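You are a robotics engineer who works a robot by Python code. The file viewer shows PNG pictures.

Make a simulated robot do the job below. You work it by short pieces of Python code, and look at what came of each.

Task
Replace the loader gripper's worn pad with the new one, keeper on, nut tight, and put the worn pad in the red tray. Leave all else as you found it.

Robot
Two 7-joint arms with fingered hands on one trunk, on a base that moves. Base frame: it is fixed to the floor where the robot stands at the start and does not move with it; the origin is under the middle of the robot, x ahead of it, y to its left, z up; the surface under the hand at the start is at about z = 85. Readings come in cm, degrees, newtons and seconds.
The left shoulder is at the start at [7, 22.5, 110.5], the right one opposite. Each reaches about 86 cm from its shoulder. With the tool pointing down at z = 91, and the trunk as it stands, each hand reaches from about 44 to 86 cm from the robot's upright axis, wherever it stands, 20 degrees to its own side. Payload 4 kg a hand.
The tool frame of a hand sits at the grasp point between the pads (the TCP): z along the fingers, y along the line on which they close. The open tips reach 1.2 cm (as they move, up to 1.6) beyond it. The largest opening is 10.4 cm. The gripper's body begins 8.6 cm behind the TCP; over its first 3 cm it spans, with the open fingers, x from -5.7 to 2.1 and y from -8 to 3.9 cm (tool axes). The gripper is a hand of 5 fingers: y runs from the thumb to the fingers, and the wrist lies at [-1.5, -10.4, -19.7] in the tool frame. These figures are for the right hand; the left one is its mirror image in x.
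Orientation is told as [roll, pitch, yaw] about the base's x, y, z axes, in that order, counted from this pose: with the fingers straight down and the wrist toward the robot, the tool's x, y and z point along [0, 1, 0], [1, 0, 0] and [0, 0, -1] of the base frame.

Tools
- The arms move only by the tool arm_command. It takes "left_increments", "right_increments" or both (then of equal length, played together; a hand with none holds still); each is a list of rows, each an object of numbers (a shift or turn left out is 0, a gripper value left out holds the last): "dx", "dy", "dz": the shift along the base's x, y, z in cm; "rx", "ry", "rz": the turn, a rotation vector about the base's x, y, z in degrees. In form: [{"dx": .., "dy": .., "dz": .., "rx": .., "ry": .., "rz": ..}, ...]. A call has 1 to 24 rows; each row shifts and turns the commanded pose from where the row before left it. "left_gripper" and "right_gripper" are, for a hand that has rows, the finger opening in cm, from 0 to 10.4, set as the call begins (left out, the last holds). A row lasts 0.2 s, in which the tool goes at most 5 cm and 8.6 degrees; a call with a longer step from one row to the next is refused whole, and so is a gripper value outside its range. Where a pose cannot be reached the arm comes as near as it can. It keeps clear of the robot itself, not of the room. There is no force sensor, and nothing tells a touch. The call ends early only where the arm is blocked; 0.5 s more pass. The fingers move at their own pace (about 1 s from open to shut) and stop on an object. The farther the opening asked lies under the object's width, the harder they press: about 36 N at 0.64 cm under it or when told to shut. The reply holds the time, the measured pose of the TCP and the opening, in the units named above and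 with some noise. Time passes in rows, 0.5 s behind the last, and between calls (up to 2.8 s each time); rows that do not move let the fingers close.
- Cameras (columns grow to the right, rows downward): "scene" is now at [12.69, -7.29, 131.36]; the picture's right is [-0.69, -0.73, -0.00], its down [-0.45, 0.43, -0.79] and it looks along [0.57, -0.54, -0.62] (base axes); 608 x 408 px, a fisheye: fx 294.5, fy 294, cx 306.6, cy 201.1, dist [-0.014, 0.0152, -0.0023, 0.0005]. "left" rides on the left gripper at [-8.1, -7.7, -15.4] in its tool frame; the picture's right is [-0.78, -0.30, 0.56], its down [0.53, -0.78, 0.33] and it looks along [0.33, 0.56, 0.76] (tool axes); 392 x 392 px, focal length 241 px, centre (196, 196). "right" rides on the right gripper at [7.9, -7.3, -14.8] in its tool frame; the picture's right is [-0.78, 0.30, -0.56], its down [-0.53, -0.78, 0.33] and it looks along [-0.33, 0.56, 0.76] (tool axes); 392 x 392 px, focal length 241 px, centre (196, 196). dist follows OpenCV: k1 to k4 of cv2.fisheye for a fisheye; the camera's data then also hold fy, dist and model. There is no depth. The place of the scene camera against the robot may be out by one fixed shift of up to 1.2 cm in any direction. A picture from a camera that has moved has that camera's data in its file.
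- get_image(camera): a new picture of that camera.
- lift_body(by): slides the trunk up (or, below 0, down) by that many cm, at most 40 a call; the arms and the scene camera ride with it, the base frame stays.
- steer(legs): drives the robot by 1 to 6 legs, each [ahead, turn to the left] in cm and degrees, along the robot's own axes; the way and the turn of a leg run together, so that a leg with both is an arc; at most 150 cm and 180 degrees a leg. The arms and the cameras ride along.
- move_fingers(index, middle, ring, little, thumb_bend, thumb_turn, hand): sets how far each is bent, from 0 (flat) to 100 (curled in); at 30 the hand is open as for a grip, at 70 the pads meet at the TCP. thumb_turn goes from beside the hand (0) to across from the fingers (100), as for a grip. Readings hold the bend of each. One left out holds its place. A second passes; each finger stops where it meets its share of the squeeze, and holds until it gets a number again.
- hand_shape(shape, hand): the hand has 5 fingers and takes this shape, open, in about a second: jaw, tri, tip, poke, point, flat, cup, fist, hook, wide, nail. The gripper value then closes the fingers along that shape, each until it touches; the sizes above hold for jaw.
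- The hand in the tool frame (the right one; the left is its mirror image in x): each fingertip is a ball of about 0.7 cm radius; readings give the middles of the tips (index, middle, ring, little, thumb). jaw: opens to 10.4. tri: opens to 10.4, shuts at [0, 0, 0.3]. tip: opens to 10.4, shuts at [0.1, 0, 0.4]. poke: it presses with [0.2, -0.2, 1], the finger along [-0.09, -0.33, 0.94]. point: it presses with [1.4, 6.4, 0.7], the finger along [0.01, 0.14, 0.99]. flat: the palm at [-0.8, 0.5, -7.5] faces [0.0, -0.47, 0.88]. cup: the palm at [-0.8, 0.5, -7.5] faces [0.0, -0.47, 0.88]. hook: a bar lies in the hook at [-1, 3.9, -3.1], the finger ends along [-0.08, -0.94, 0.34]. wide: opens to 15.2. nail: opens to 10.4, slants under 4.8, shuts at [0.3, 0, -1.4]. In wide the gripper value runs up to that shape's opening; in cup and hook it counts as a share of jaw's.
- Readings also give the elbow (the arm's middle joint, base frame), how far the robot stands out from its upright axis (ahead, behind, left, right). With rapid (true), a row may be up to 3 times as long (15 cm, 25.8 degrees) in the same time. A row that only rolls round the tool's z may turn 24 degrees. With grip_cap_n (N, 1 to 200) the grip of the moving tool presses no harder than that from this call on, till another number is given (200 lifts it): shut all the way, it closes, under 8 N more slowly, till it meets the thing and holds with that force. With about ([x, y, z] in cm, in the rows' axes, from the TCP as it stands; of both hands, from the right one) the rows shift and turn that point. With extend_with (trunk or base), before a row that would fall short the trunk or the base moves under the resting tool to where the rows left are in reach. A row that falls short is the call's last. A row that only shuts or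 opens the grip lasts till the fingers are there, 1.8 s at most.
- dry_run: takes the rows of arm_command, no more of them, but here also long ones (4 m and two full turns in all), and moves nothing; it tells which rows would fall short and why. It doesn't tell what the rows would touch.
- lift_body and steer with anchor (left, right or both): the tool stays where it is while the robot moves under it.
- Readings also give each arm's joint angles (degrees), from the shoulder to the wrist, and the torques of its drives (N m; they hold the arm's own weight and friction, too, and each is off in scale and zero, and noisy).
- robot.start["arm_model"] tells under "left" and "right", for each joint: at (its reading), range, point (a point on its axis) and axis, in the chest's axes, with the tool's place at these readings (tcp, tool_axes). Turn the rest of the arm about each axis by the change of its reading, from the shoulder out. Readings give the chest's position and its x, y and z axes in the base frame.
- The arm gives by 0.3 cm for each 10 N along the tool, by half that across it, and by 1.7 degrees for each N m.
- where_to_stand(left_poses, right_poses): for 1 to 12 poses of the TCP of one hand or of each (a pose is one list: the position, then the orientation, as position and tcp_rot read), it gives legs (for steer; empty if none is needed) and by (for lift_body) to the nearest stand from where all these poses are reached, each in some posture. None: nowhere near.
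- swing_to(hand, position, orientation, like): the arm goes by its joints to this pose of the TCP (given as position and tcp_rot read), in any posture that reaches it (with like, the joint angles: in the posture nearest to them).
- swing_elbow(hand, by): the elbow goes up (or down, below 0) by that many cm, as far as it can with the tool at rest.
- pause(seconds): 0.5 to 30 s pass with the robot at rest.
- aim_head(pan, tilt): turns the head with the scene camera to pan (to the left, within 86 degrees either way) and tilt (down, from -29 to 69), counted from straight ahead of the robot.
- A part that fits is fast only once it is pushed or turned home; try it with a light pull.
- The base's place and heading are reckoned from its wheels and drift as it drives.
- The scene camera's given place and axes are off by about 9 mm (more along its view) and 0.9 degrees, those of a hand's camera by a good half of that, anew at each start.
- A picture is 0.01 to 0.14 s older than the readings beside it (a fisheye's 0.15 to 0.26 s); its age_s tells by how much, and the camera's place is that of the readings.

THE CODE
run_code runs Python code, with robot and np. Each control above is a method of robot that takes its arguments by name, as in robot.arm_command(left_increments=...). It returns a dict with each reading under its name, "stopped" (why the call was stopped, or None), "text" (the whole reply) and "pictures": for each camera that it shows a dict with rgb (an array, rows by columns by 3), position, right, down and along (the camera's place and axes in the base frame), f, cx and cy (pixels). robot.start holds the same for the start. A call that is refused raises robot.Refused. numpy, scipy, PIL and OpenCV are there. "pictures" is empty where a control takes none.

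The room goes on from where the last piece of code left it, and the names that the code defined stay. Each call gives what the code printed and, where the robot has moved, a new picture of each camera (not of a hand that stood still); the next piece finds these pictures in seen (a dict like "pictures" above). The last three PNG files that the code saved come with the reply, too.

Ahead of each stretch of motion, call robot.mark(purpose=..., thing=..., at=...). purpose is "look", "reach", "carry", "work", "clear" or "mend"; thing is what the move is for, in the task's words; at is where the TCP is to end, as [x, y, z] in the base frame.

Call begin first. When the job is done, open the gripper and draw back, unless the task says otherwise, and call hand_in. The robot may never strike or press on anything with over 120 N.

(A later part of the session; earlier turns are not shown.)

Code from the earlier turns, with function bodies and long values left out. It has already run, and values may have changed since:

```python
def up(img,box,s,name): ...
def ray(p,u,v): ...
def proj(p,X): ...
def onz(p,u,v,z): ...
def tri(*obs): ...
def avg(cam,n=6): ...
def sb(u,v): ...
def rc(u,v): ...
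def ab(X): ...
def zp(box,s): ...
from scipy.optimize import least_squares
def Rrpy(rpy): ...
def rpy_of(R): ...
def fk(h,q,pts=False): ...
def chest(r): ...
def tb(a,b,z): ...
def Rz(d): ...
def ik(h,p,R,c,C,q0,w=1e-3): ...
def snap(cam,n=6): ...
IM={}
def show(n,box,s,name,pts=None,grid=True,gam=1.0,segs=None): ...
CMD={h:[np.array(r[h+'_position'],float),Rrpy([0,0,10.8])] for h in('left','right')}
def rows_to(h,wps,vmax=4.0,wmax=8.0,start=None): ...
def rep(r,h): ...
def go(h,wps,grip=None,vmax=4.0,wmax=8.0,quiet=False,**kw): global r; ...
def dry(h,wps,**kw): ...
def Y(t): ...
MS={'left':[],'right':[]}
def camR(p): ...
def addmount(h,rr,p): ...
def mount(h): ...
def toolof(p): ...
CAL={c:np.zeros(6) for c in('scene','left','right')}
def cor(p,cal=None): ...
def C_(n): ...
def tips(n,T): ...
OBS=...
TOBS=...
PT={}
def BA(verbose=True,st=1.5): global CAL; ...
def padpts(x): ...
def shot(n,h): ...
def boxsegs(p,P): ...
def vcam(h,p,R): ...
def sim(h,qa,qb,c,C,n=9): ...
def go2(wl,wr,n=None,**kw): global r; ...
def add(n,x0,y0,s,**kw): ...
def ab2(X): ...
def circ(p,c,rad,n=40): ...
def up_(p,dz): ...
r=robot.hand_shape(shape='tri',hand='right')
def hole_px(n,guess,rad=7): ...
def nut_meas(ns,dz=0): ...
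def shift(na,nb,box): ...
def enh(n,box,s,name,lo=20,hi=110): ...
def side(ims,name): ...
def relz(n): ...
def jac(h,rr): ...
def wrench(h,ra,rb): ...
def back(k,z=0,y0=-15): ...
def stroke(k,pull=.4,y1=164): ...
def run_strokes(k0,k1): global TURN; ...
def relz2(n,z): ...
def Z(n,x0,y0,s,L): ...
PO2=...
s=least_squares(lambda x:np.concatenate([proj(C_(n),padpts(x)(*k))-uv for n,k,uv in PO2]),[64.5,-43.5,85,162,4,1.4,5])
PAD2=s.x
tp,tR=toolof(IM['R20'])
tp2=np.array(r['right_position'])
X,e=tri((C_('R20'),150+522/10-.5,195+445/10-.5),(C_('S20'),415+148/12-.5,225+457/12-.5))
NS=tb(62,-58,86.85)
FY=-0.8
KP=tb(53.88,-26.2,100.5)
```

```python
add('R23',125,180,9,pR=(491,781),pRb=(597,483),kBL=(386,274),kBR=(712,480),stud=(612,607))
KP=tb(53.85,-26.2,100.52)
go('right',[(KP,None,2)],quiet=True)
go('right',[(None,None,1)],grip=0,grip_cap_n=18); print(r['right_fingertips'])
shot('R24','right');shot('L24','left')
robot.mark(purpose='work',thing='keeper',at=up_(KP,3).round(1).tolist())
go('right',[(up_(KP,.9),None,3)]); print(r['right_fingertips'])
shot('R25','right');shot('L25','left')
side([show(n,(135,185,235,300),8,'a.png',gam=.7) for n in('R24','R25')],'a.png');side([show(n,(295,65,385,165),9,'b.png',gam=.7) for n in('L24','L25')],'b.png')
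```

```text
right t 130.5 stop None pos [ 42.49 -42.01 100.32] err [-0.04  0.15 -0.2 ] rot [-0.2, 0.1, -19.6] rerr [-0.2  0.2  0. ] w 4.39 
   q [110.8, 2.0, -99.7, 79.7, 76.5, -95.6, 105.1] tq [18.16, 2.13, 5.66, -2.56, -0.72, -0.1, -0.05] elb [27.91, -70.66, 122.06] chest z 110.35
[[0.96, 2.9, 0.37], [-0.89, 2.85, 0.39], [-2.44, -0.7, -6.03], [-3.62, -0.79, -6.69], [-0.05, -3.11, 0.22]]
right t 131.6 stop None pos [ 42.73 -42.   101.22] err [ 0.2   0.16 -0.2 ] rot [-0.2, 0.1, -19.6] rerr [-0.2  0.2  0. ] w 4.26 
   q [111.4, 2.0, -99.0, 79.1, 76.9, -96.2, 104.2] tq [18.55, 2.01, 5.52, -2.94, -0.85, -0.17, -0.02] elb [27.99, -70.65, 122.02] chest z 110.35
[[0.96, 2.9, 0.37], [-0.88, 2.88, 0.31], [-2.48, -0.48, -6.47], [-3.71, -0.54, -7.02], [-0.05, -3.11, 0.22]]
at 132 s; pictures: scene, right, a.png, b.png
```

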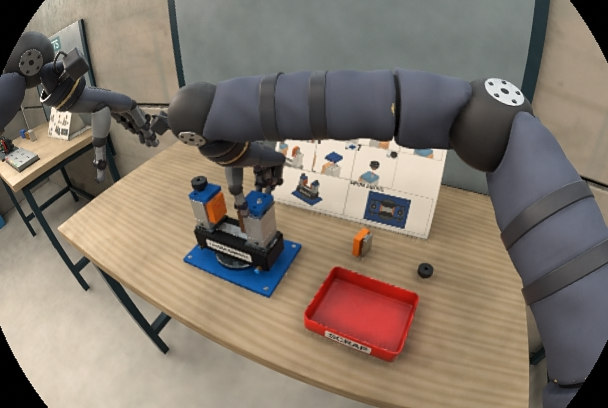

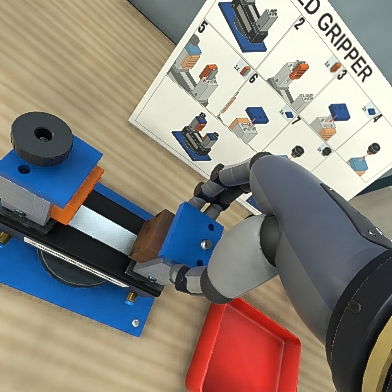

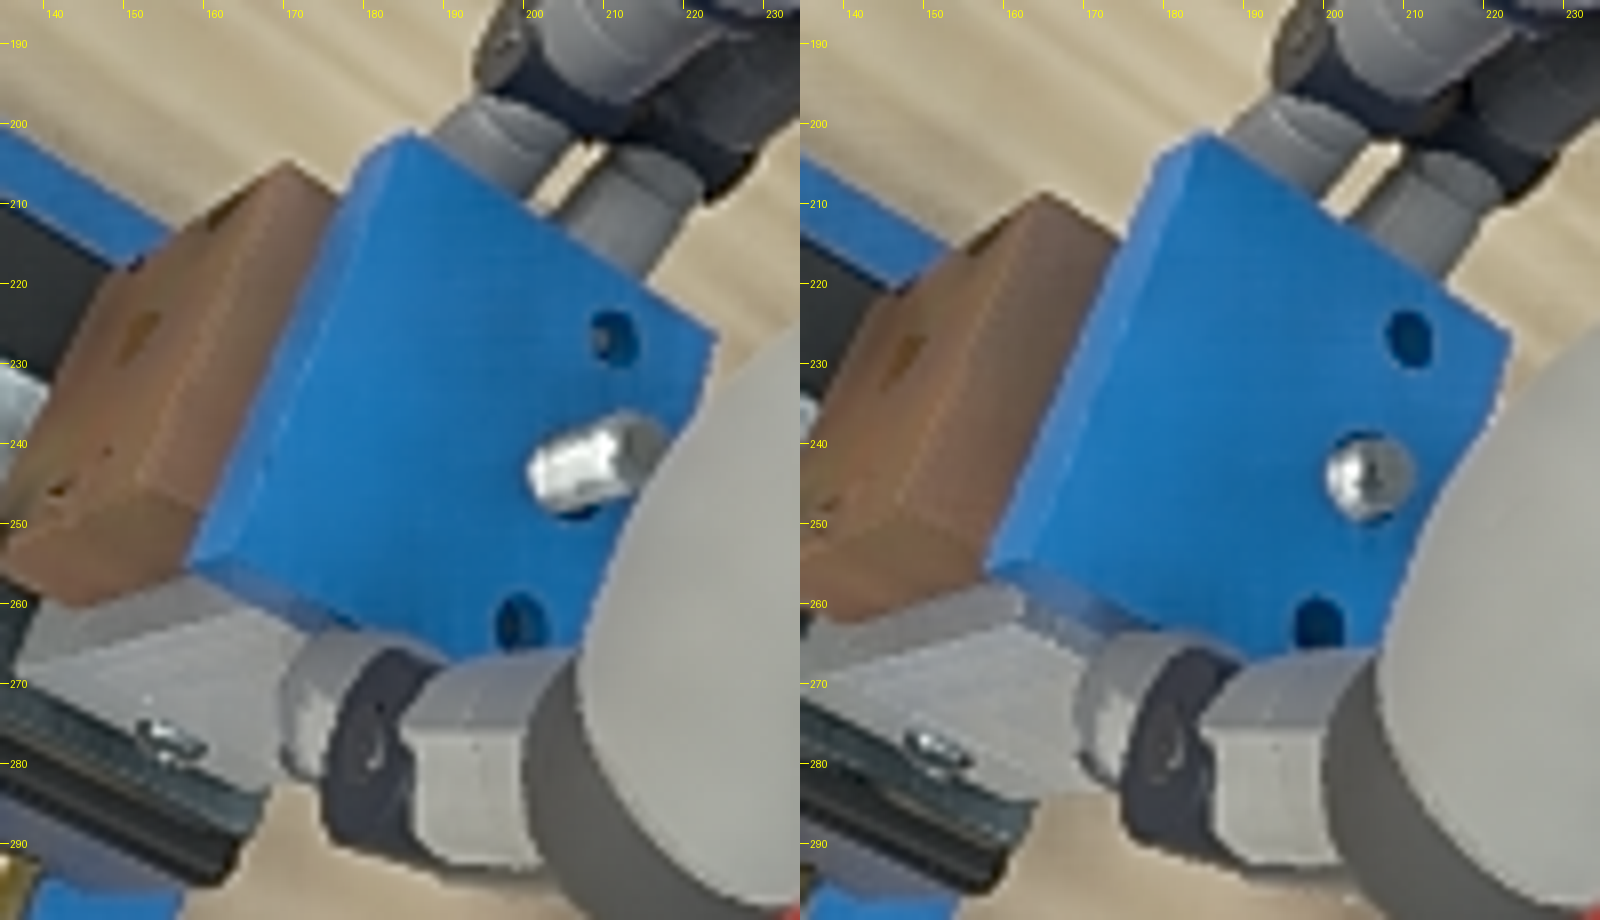

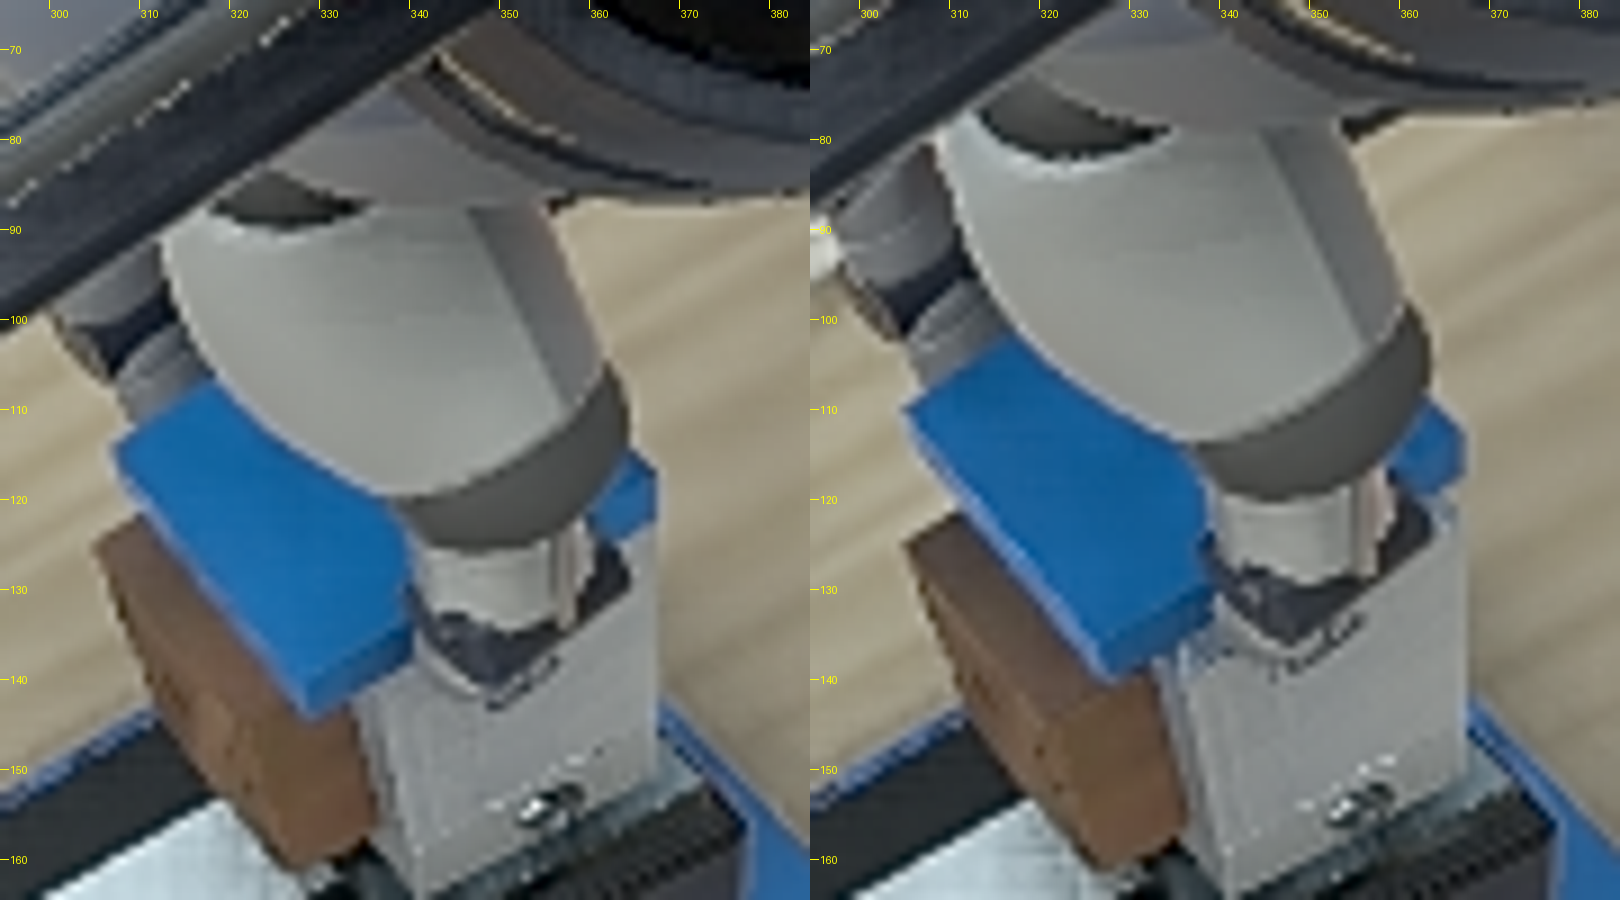

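```python
go('right',[(up_(KP,2.7),None,3)]); shot('R26','right');shot('L26','left')
robot.mark(purpose='carry',thing='keeper',at=tb(64,-70,103).round(1).tolist())
go('right',[(up_(KP,4.5),Y(4),1),(tb(59,-36,107),Y(75))]); shot('R27','right');shot('L27','left');shot('S27','scene')
show('R26',(125,185,235,305),9,'a.png',gam=.7);show('L27',(295,75,385,175),12,'b.png',gam=.8)
q=proj(C_('R27'),tb(53.9,-25.8,99)).astype(int);print(q);show('R27',(q[0]-42,q[1]-42,q[0]+42,q[1]+48),13,'c.png',gam=.8)
```

```text
right t 132.5 stop None pos [ 42.63 -42.18 102.92] err [ 0.1  -0.02 -0.3 ] rot [-0.2, 0.1, -19.7] rerr [-0.2  0.2 -0.1] w 4.31 
   q [112.7, 2.0, -97.8, 78.0, 77.7, -97.4, 102.8] tq [18.47, 2.25, 5.55, -2.99, -0.82, -0.16, -0.03] elb [27.93, -70.63, 122.73] chest z 110.35
right t 134.9 stop None pos [ 44.21 -53.18 106.83] err [-0.04 -0.09 -0.17] rot [0.0, -0.1, 56.2] rerr [ 0.1 -0.1 -0. ] w 4.23 
   q [105.5, 36.3, -83.7, 92.7, 94.9, -68.6, 14.0] tq [17.85, -0.8, 7.22, -1.85, -0.19, 0.81, 0.02] elb [27.14, -89.79, 118.46] chest z 110.67
[128 154]
at 135 s; pictures: scene, right, a.png, b.png, c.png
```

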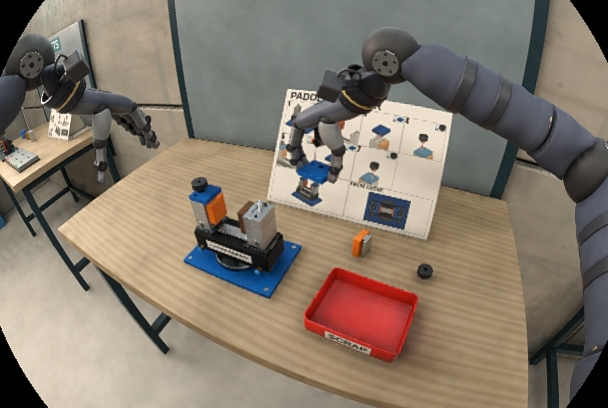

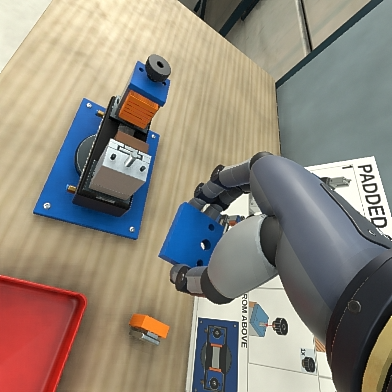

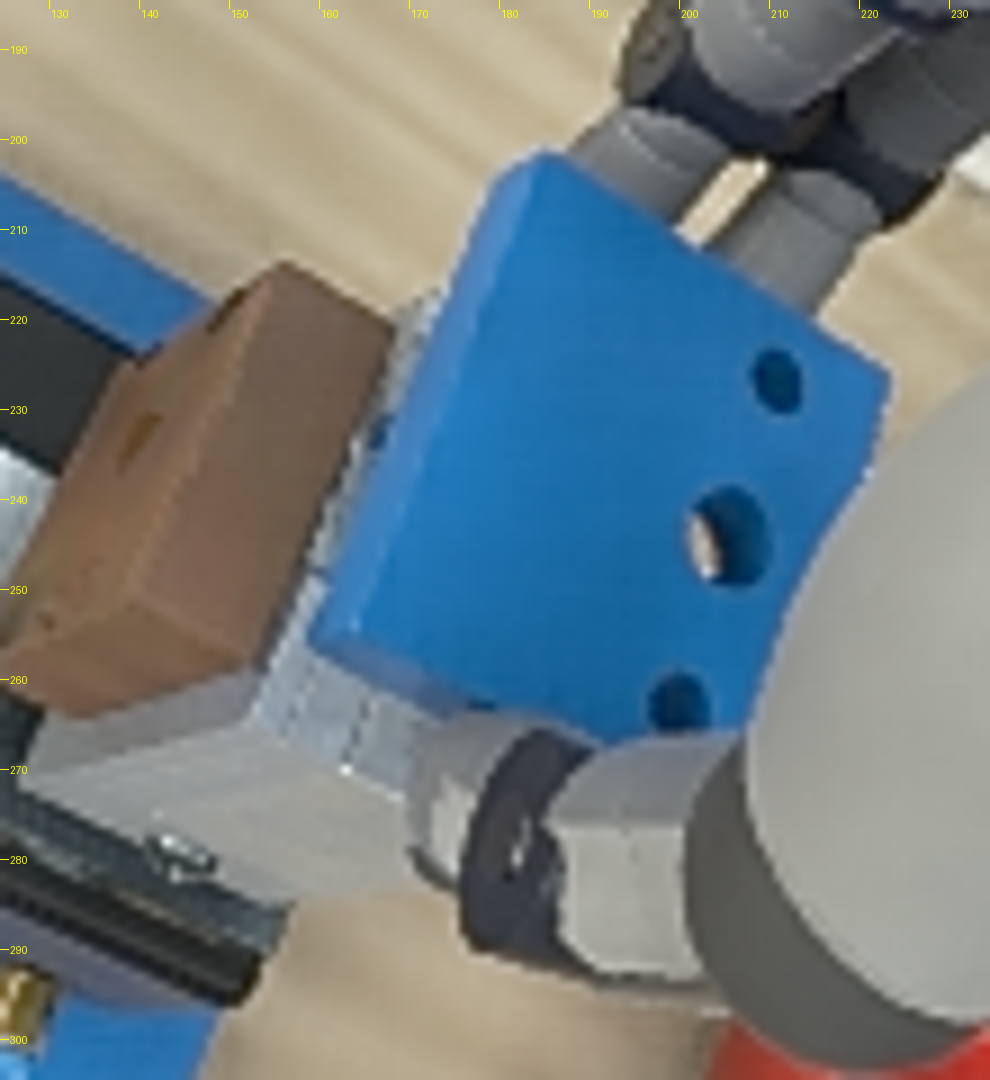

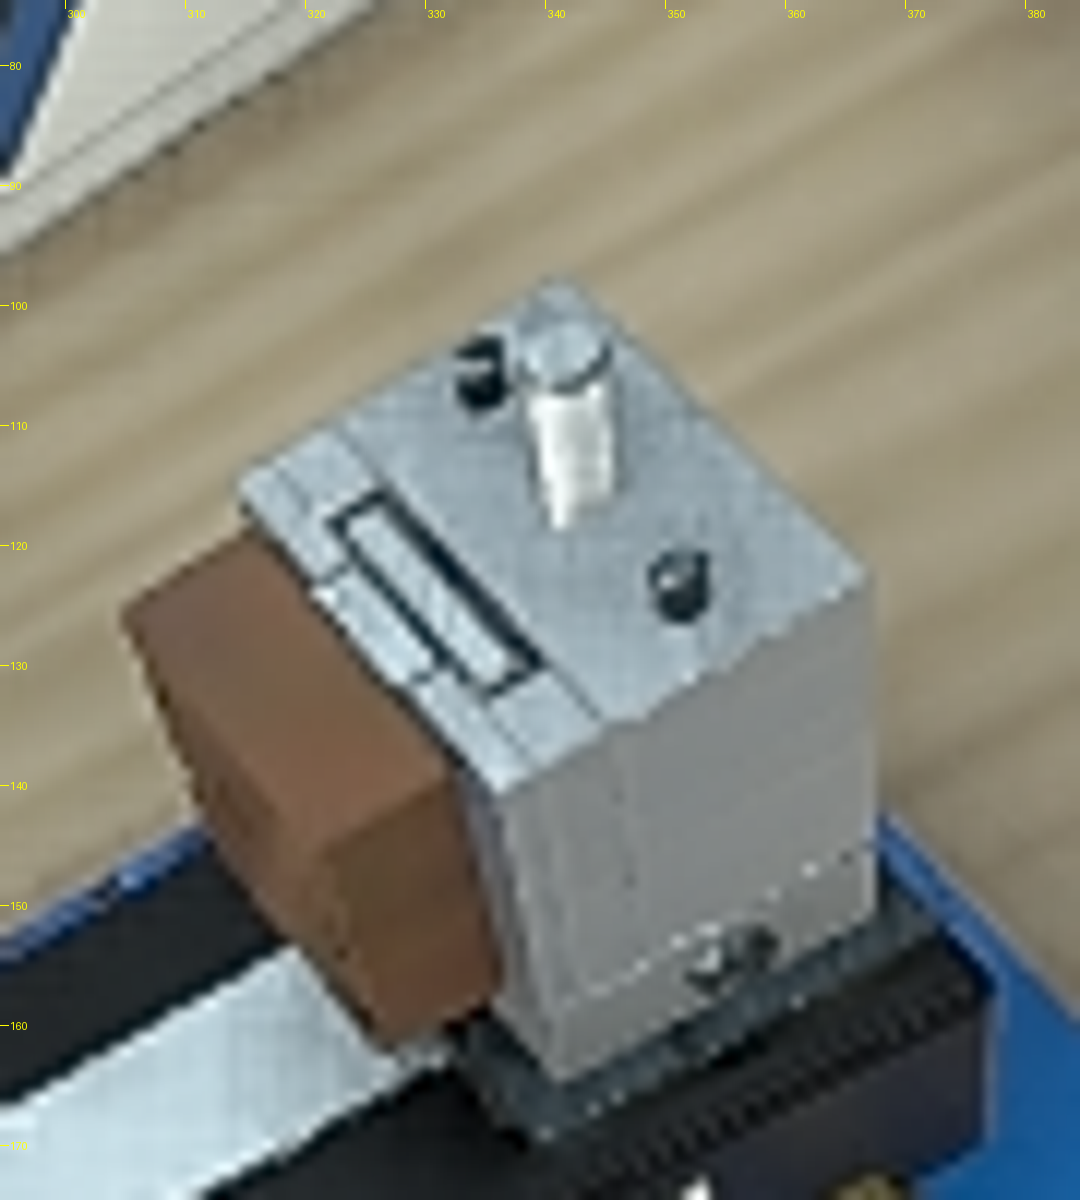

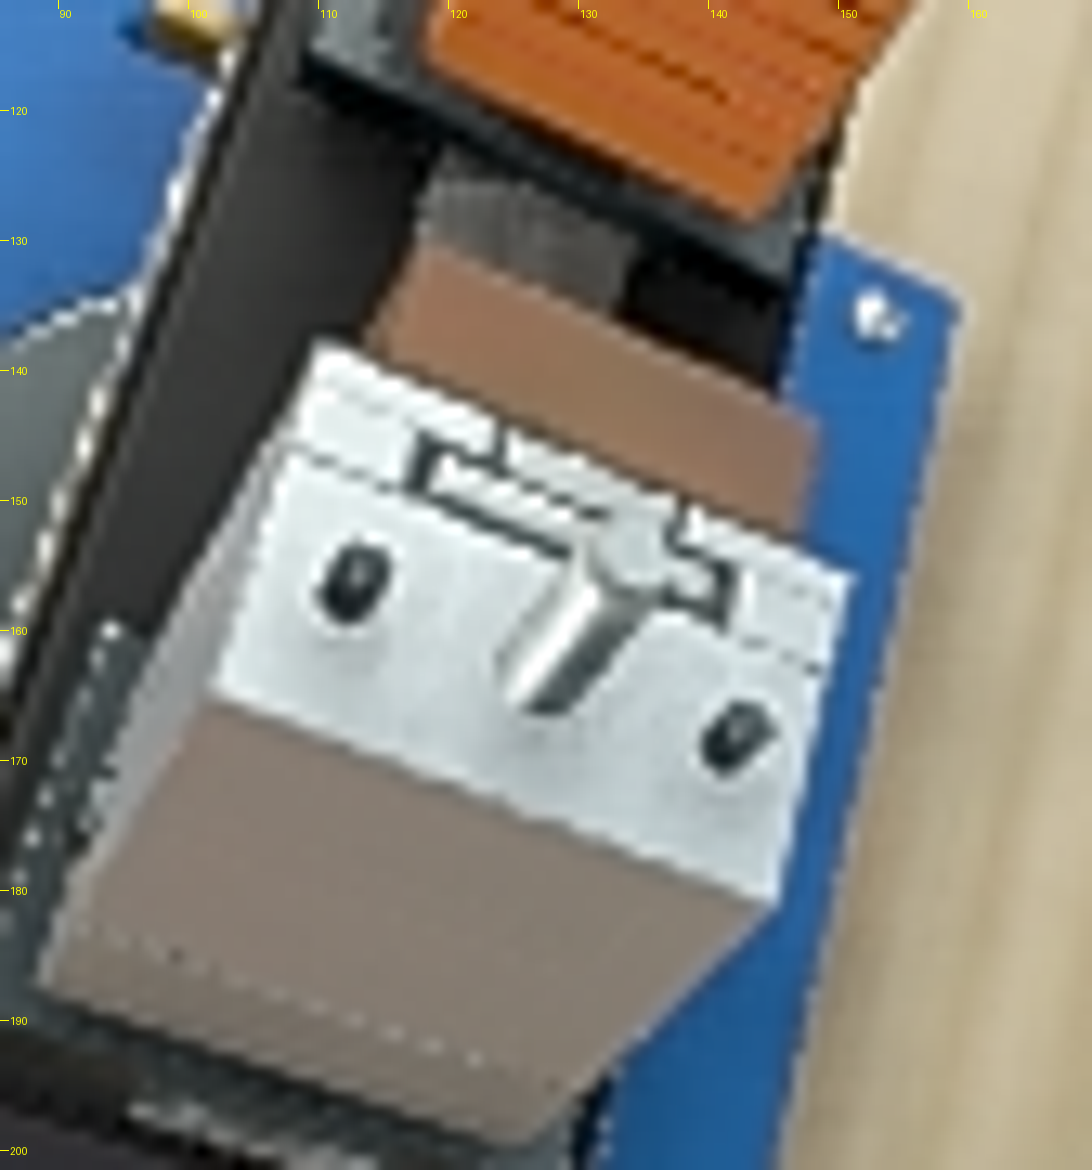

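```python
add('L27',295,75,12,wBF=(119,609),wNF=(315,858),wNB=(450,768),fFL=(497,793),fBL=(236,484),fBR=(557,276),fFRt=(868,574),hBL=(325,521),hBR=(382,486),hFR=(549,662),hFL=(490,700),stud=(563,350),wNFb=(385,1052))
add('R27',86,112,13,fFL=(318,338),fBL=(856,575),fBR=(776,903),fFRt=(212,695),wNF=(430,243),wBF=(822,420),hFL=(420,428),hFR=(403,489),hBR=(726,630),hBL=(738,565),stud=(627,550))
add('R26',125,185,9,wBF=(283,261),wNF=(130,595),wNB=(256,667),fFL=(249,724))
BA(False)
for k in('wBF','wNF','fFL','fBL','fBR','fFRt','hFL','hFR','hBL','hBR','stud','pR','pRb','nR','kFL','kBL','kBR','kFR'): print(k,ab2(PT[k]))
zt=PT['wNF'][2]
print(ab2(onz(C_('R26'),*OBS['wNB']['R26'],zt)),ab2(onz(C_('L27'),*OBS['wNB']['L27'],zt)),ab2(onz(C_('R26'),*zp((125,185),9)(395,324),zt)))
o,d=ray(C_('L27'),*OBS['wNFb']['L27']); t=least_squares(lambda t:(o+d*t[0]-PT['wNF'])[:2],[30]).x[0]; print('bottom',ab2(o+d*t))
# new pad tongue
P=padpts(PAD2);Rp=Y(PAD2[3]);o=tb(*PAD2[:3])
def inpad(X): d=X-o; return np.array([d@Rp[:,0],d@Rp[:,1],d[2]]).round(2)
z20=zp((185,25),8);z9=zp((125,295),9);z5_=zp((335,205),14)
for nm,a,b,c_ in [('head near back top',(368,772),(262,425),(425,500)),('head far back top',(508,905),(398,474),(525,402))]:
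    X,e=tri((C_('R20'),*z20(*a)),(C_('R9'),*z9(*b)),(C_('S5'),*z5_(*c_))); print(nm,inpad(X),e)
X,e=tri((C_('R20'),*z20(167,942)),(C_('R9'),*z9(140,398)),(C_('S5'),*z5_(398,720)));print('head near back bottom',inpad(X),e)
show('R27',(115,295,185,360),16,'a.png',gam=.8)
```

```text
scene [-0.21  0.48  0.75 -0.45  0.07  1.27] [0.21 0.23 0.13 0.22 0.19 0.1 ]
left [ 0.04  0.29 -0.16  0.08  0.38  0.01] [0.09 0.08 0.1  0.14 0.16 0.09]
right [ 0.29 -0.04 -2.11 -0.11 -0.27  0.  ] [0.06 0.06 0.09 0.12 0.12 0.08]
rms 0.18 [('tip', 'R2', [0.0, 1.0]), ('tip', 'R2', [-0.5, 1.7]), ('tip', 'R2', [-0.8, 0.8]), ('tip', 'R3', [0.8, 0.7]), ('tip', 'R3', [-1.4, 0.3]), ('tip', 'L2', [-0.9, 0.0]), ('tip', 'L2', [-0.5, -1.9])]
wBF [ 55.8  -23.31  99.46]
wNF [ 51.94 -23.3   99.41]
fFL [ 51.3  -24.86  99.62]
fBL [ 56.37 -24.92  99.56]
fBR [ 56.34 -28.45  99.49]
fFRt [ 51.39 -28.43  99.48]
hFL [ 52.29 -25.34  99.63]
hFR [ 52.32 -25.96  99.59]
hBL [ 55.28 -25.32  99.56]
hBR [ 55.34 -25.96  99.46]
stud [ 53.8  -27.18 101.86]
pR [ 52.11 -27.16 100.49]
pRb [ 55.57 -27.22 100.45]
nR [ 53.85 -27.17 102.68]
kFL [ 51.29 -23.98 100.45]
kBL [ 56.33 -24.02 100.57]
kBR [ 56.25 -28.47 100.64]
kFR [ 51.36 -28.45 100.54]
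[ 51.86 -24.9   99.41] [ 51.97 -24.7   99.41] [ 55.83 -24.87  99.41]
bottom [ 51.92 -23.35  94.69]
head near back top [1.72 1.33 4.66] [0.16, 0.16, 0.1]
head far back top [ 1.82 -1.24  4.78] [0.1, 0.08, 0.04]
head near back bottom [1.86 1.43 0.2 ] [0.11, 0.09, 0.07]
at 135 s; pictures: a.png
```

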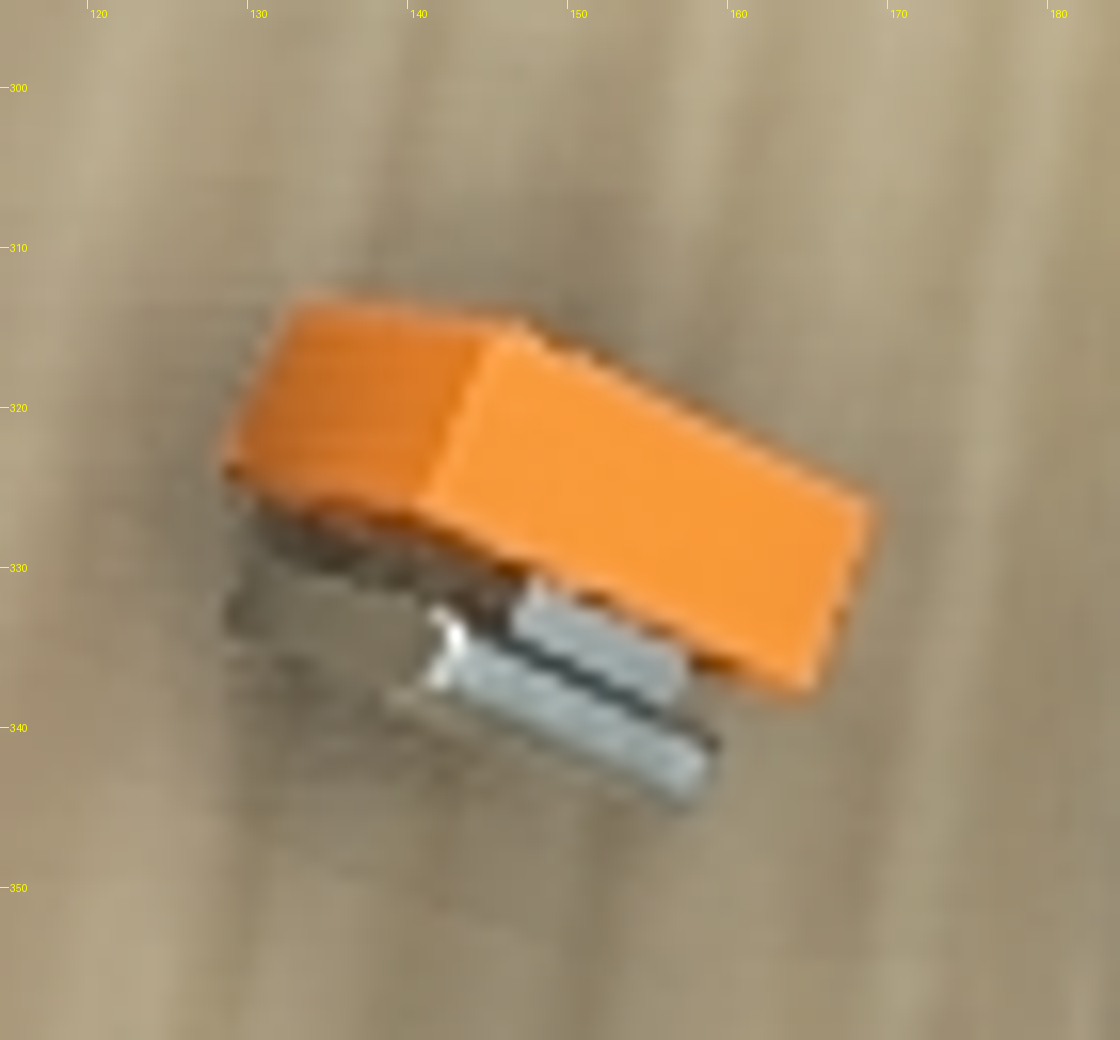

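```python
WG=tb(53.85,-23.95,98.65)
dry('left',[(up_(WG,8),Y(FY)),(WG,Y(FY)),(up_(WG,7),Y(FY)),(tb(48.6,-46,106),Y(0)),(tb(48.6,-46,89),Y(0)),(tb(60,-44,97),Y(-12)),(tb(64.8,-43.3,89),Y(-17))])
robot.mark(purpose='reach',thing='worn pad',at=WG.round(1).tolist())
r=robot.hand_shape(shape='tip',hand='left')
go2([(tb(45,-12.5,112),Y(2),3),(tb(52,-22,108),Y(0),4),(up_(WG,3.5),Y(FY),3)],[(tb(64,-70,104),Y(85),10)],left_gripper=6.4)
print(r['left_fingertips'])
shot('L30','left')
show('L30',(150,180,280,310),9,'a.png',gam=.8,pts=[proj(C_('L30'),PT[k]) for k in('wBF','wNF','fFL','fBL','fBR','fFRt','hFL','hFR','hBL','hBR','stud')])
```

```text
left hand would fall short: row 13, 14 (row 13: the arm would meet the other arm; short by 4.0 cm and 2.0 degrees; the last pose is in reach with the trunk moved by 10.0 cm; with extend_with the robot looks for a place from which the rows are in reach)
left fingertips at the last pose, as now bent (base frame): [[51.7, -65.7, 88.8], [52.8, -64.4, 88.7], [53.9, -63.0, 89.1], [54.5, -61.7, 91.0], [42.6, -58.4, 88.9]]
left t 138.5 stop None pos [ 43.25 -39.96 102.27] err [-0.01  0.07  0.12] rot [0.1, 0.1, -19.6] rerr [ 0.1  0.1 -0. ] w 6.64 
   q [101.6, 32.7, -85.2, 95.2, -99.9, 69.4, -144.6] tq [15.84, -0.11, 8.07, -0.05, -0.38, -0.77, 0.11] elb [14.09, -12.17, 116.08] chest z 110.23
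right t 138.5 stop None pos [ 38.01 -86.87 103.69] err [-0.02  0.02 -0.31] rot [0.2, -0.1, 66.0] rerr [ 0.2  0.1 -0.2] w 4.18 
   q [96.2, 84.6, -73.5, 99.9, 117.3, -82.4, -35.8] tq [9.63, -1.58, 6.53, -0.6, 0.3, 0.6, 0.02] elb [8.9, -108.19, 111.79] chest z 110.23
[[-0.1, 3.76, 0.39], [0.83, -0.26, -4.72], [2.44, -0.72, -5.49], [3.57, -0.94, -6.15], [0.03, -3.99, 0.38]]
at 138 s; pictures: scene, right, left, a.png
```

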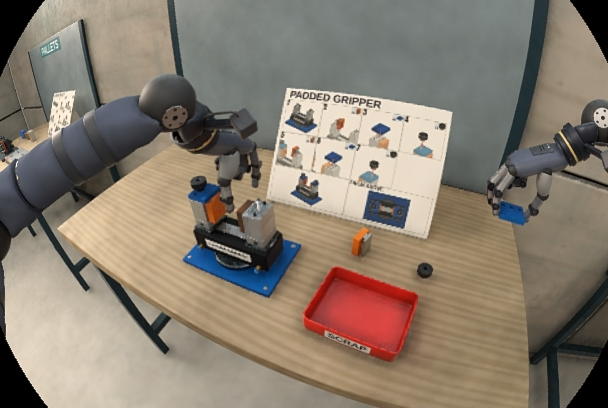

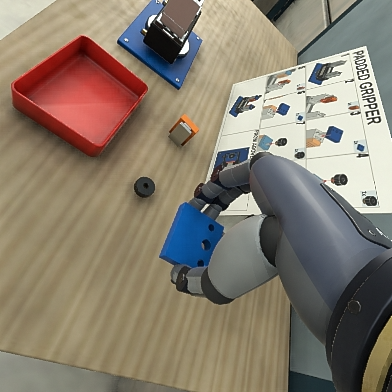

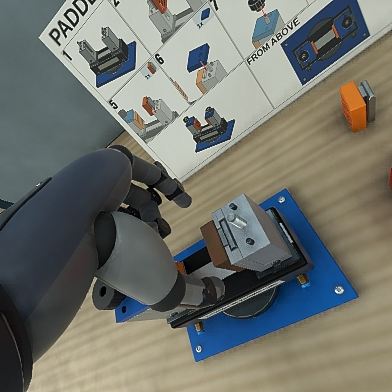

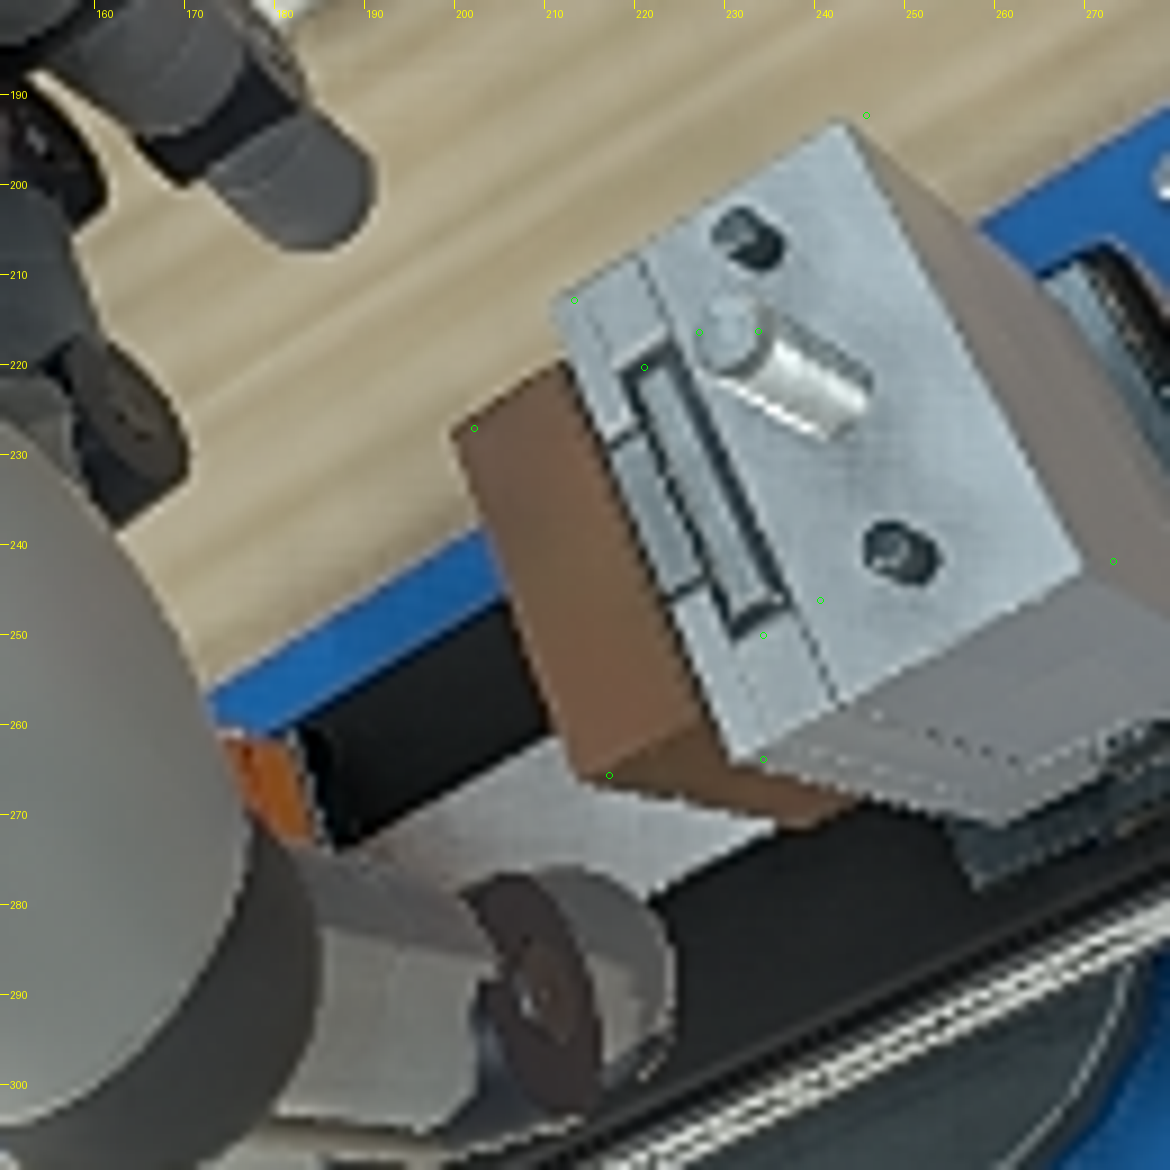

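```python
add('L30',150,180,9,wBF=(447,432),wNF=(580,781),fFL=(733,763),fBL=(549,303),fBR=(841,120),fFRt=(1083,567),hFL=(735,643),hFR=(793,606),hBL=(617,371),hBR=(673,337),stud=(730,332))
add('L30',0,0,1,sFR=(339.3,290),sFL=(198.3,349.3),sBR=(281,200))
TOBS+= [('L30',[-0.1,3.76,0.39],(184.2,200.3)),('L30',[0.03,-3.99,0.38],(213.2,287))]
TOBS+= [('R10',[0.87,3.4,0.42],(195.2,201.2)),('R10',[-0.83,3.39,0.4],(209.8,210.8))]
show('L30',(180,180,360,365),6,'a.png',pts=[OBS[k]['L30'] for k in('sFR','sFL','sBR')])
import inspect
print([ (m[0]-mount('left')[0]).round(2) for m in MS['left']]); print(np.std([m[0] for m in MS['right']],0))
for n in ('L3','L4','L5','L6','L7','L8','Le2','Lb2','L20','L24','L25','L26','L27'): print(n,ab2(IM[n]['position']),shift('L5',n,(225,150,290,250)))
```

```text
[array([-0.03, -0.07, -0.12]), array([-0.07,  0.13,  0.07]), array([ 0.01, -0.01,  0.1 ]), array([-0.05, -0.17,  0.07]), array([-0.14, -0.07,  0.02]), array([ 0.03, -0.07, -0.06]), array([-0.01, -0.01, -0.07]), array([ 0.04, -0.04, -0.04]), array([-0.03,  0.06, -0.07]), array([ 0.07,  0.14, -0.04]), array([-0.02, -0.01,  0.03]), array([-0.  ,  0.03,  0.08]), array([-0.  ,  0.03,  0.08]), array([0.  , 0.02, 0.08]), array([ 0.02, -0.  ,  0.1 ]), array([ 0.19,  0.04, -0.26])]
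[0.0951825  0.09164888 0.09870162]
L3 [ 35.18 -18.12 128.57] (array([-0.27, -0.65]), 0.977)
L4 [ 35.17 -18.19 128.59] (array([-0.04,  0.08]), 0.985)
L5 [ 35.28 -18.27 128.66] (array([0., 0.]), 1.0)
L6 [ 35.21 -18.31 128.75] (array([-0.09, -0.25]), 0.981)
L7 [ 35.25 -18.33 128.67] (array([-0.09, -0.17]), 0.981)
L8 [ 35.27 -18.33 128.67] (array([-0.1,  0.4]), 0.979)
Le2 [ 35.2  -18.34 128.7 ] (array([-0.26, -0.24]), 0.981)
Lb2 [ 35.27 -18.23 128.71] (array([ 0.54, -0.76]), 0.974)
L20 [ 35.34 -18.25 128.62] (array([ 0.01, -0.1 ]), 0.987)
L24 [ 35.28 -18.29 128.59] (array([-0.08, -0.04]), 0.967)
L25 [ 35.26 -18.28 128.59] (array([-0.09, -0.08]), 0.986)
L26 [ 35.25 -18.28 128.59] (array([-0.02, -0.08]), 0.982)
L27 [ 35.32 -18.33 128.57] (array([-0.3 ,  0.26]), 0.983)
at 138 s; pictures: a.png
```

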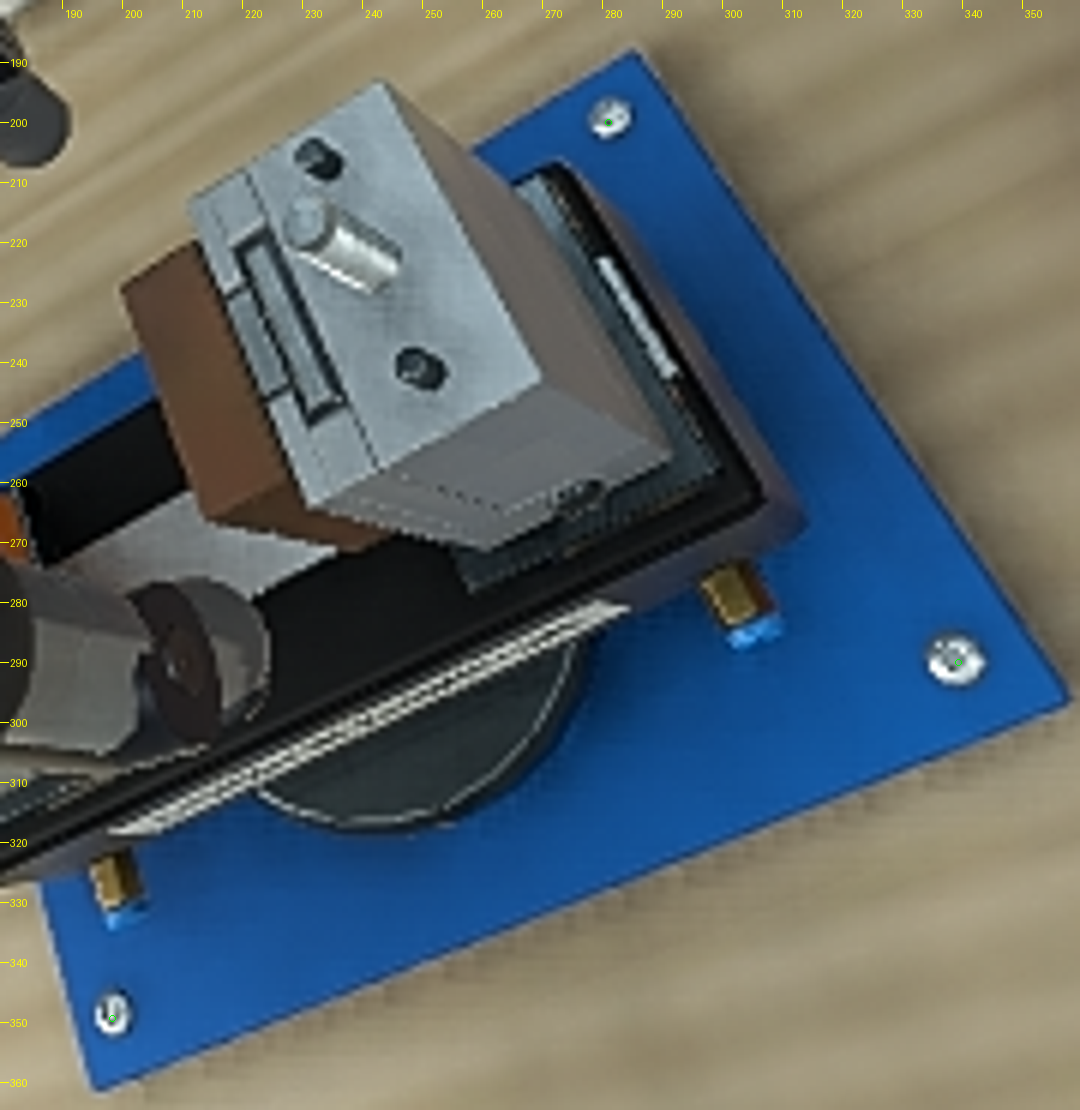

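```python
add('L30',180,180,6,sFR=(955,660),sFL=(113,1013),sBR=(609,117))
src=inspect.getsource(BA) if False else None
def BA(verbose=False,st=1.2,ps=.07):
    global CAL,DD
    names=[k for k in OBS if len(OBS[k])>1]; ims=sorted({n for k in names for n in OBS[k]})
    X0=[PT[k] if k in PT else tri(*[(C_(n),*uv) for n,uv in OBS[k].items()])[0] for k in names]
    cams=['scene','left','right']; TL={n:toolof(IM[n]) for n,_,_ in TOBS}
    def un(x):
        cal={c:x[6*i:6*i+6] for i,c in enumerate(cams)}; X=x[18:18+3*len(names)].reshape(-1,3); D=x[18+3*len(names):].reshape(-1,6); return cal,X,D
    def f(x,det=False):
        cal,X,D=un(x); res=[]; cs={}; lab=[]
        for i,n in enumerate(ims):
            c=IM[n]['cam']; cs[n]=cor(IM[n],{c:cal[c]+D[i]})
        for k,Xk in zip(names,X):
            for n,uv in OBS[k].items(): res.append((proj(cs[n],Xk)-uv)/.3); lab.append((k,n,res[-1]*.3))
        for n,t,uv in TOBS:
            res.append((proj(cor(IM[n],cal),TL[n][0]+TL[n][1]@np.array(t))-uv)/st); lab.append(('tip',n,res[-1]*st))
        if det: return lab
        res+= [cal['scene']/[1,1,1.3,.8,.8,.8],cal['left']/[.5,.5,1,.5,.5,.5],cal['right']/[.5,.5,1,.5,.5,.5],(D/[ps,ps,ps,.07,.07,.07]).ravel()]
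        return np.concatenate(res)
    s=least_squares(f,np.r_[np.concatenate([CAL[c] for c in cams]),np.ravel(X0),np.zeros(6*len(ims))],loss='soft_l1',f_scale=2,max_nfev=25)
    CAL,X,D=un(s.x); sd=np.sqrt(np.diag(np.linalg.inv(s.jac.T@s.jac))); DD=dict(zip(ims,D))
    for k,Xk in zip(names,X): PT[k]=Xk
    for i,c in enumerate(cams): print(c,CAL[c].round(2),sd[6*i:6*i+6].round(2))
    lab=f(s.x,True); print('rms',np.sqrt(np.mean([l[2]**2 for l in lab if l[0]!='tip'])).round(2),[(l[0],l[1],l[2].round(1).tolist()) for l in lab if np.abs(l[2]).max()>.8])
import time;t0=time.time();BA();print(time.time()-t0)
print({k:v.round(2).tolist() for k,v in DD.items()})
for k in('wBF','wNF','fFL','fBL','fBR','fFRt','hFL','hFR','hBL','hBR','stud','pR','pRb','nR','sFR','sFL','sBR'): print(k,ab2(PT[k]))
def truetool(n,D=None):
    p=IM[n]; D=DD[n] if D is None else D; c=p['cam']; q=cor(p,{c:CAL[c]+D}); tp,tR=toolof(p); q0=cor(p)
    dR=camR(q)@camR(q0).T; return q['position']+dR@(tp-q0['position']),dR@tR
tp,tR=truetool('L30'); print(ab2(tp),rpy_of(tR)+[0,0,18.8],ab2(CMD['left'][0]),ab2(toolof(IM['L30'])[0]))
```

```text
scene [-0.23  0.46  0.75 -0.46  0.09  1.34] [0.19 0.2  0.12 0.2  0.17 0.11]
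left [ 0.06  0.28 -0.15  0.1   0.35  0.07] [0.06 0.06 0.08 0.13 0.13 0.08]
right [ 0.28 -0.02 -2.12 -0.1  -0.26  0.06] [0.06 0.06 0.08 0.12 0.13 0.08]
rms 0.16 [('tip', 'R2', [-0.4, 1.5]), ('tip', 'R3', [0.9, 0.5]), ('tip', 'R3', [-1.1, 0.0]), ('tip', 'L2', [-0.2, -1.6])]
23.3789644241333
{'L2': [-0.01, 0.04, -0.01, -0.04, 0.02, 0.0], 'L20': [0.05, 0.03, 0.0, -0.01, 0.03, 0.02], 'L27': [-0.0, 0.01, 0.01, 0.0, -0.01, 0.01], 'L30': [0.2, 0.0, 0.0, -0.02, 0.06, 0.01], 'L4': [-0.02, -0.06, -0.04, 0.06, -0.03, -0.08], 'L5': [-0.01, 0.03, 0.02, -0.01, -0.01, 0.02], 'R10': [0.07, 0.04, 0.01, -0.02, 0.03, -0.01], 'R2': [-0.01, -0.01, -0.01, 0.04, -0.03, 0.02], 'R20': [0.05, 0.03, 0.02, -0.02, 0.03, 0.02], 'R23': [0.07, -0.05, -0.01, 0.02, 0.02, -0.01], 'R26': [-0.1, -0.1, -0.01, 0.03, -0.03, 0.01], 'R27': [0.02, -0.08, 0.01, 0.04, -0.0, 0.01], 'R3': [-0.04, 0.06, 0.04, -0.06, -0.02, -0.06], 'R4': [-0.01, 0.01, -0.0, -0.01, -0.01, -0.0], 'R6': [0.05, -0.0, -0.0, 0.0, 0.04, 0.0], 'R7': [-0.03, -0.04, 0.01, 0.02, 0.0, -0.0], 'R9': [0.01, -0.02, -0.03, 0.0, -0.0, 0.01], 'S2': [-0.0, -0.0, -0.02, -0.0, 0.01, 0.01], 'S4': [-0.0, 0.0, 0.02, -0.0, -0.01, 0.0]}
wBF [ 55.79 -23.26  99.49]
wNF [ 51.93 -23.25  99.44]
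fFL [ 51.3  -24.81  99.64]
fBL [ 56.35 -24.89  99.59]
fBR [ 56.32 -28.41  99.51]
fFRt [ 51.37 -28.4   99.52]
hFL [ 52.27 -25.29  99.66]
hFR [ 52.3  -25.92  99.62]
hBL [ 55.27 -25.28  99.6 ]
hBR [ 55.32 -25.92  99.49]
stud [ 53.79 -27.16 101.89]
pR [ 52.11 -27.16 100.53]
pRb [ 55.57 -27.23 100.46]
nR [ 53.84 -27.17 102.7 ]
sFR [ 47.52 -29.9   86.15]
sFL [ 47.78 -10.46  86.09]
sBR [ 59.91 -30.04  86.18]
[ 53.76 -23.84 102.4 ] [ 0.08154155  0.22412936 -0.72680521] [ 53.85 -23.95 102.15] [ 53.83 -23.68 102.52]
at 138 s; pictures: none, as the robot has not moved
```

```python
WG=tb(53.92,-24.0,98.5)
go('left',[(WG,Y(FY),3)],quiet=True); shot('L31','left')
go('left',[(None,None,1)],grip=0,grip_cap_n=20); print(r['left_fingertips'])
shot('L32','left');shot('S32','scene')
side([show(n,(160,170,265,290),8,'a.png',gam=.8) for n in('L31','L32')],'a.png');show('S32',(215,165,285,240),12,'b.png',gam=.7)
```

```text
left t 141.5 stop None pos [ 43.54 -39.92  98.62] err [0.23 0.18 0.12] rot [0.2, 0.1, -19.3] rerr [0.2 0.  0.3] w 3.15 
   q [98.2, 33.3, -87.0, 96.8, -103.8, 66.3, -142.8] tq [16.1, -0.65, 7.97, 0.97, 0.08, -0.69, 0.05] elb [14.0, -11.66, 114.32] chest z 110.41
[[-0.31, 2.22, 0.41], [0.78, -0.28, -5.18], [2.51, -0.67, -6.04], [3.64, -0.76, -6.61], [-0.13, -2.71, 0.27]]
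at 142 s; pictures: scene, left, a.png, b.png
```

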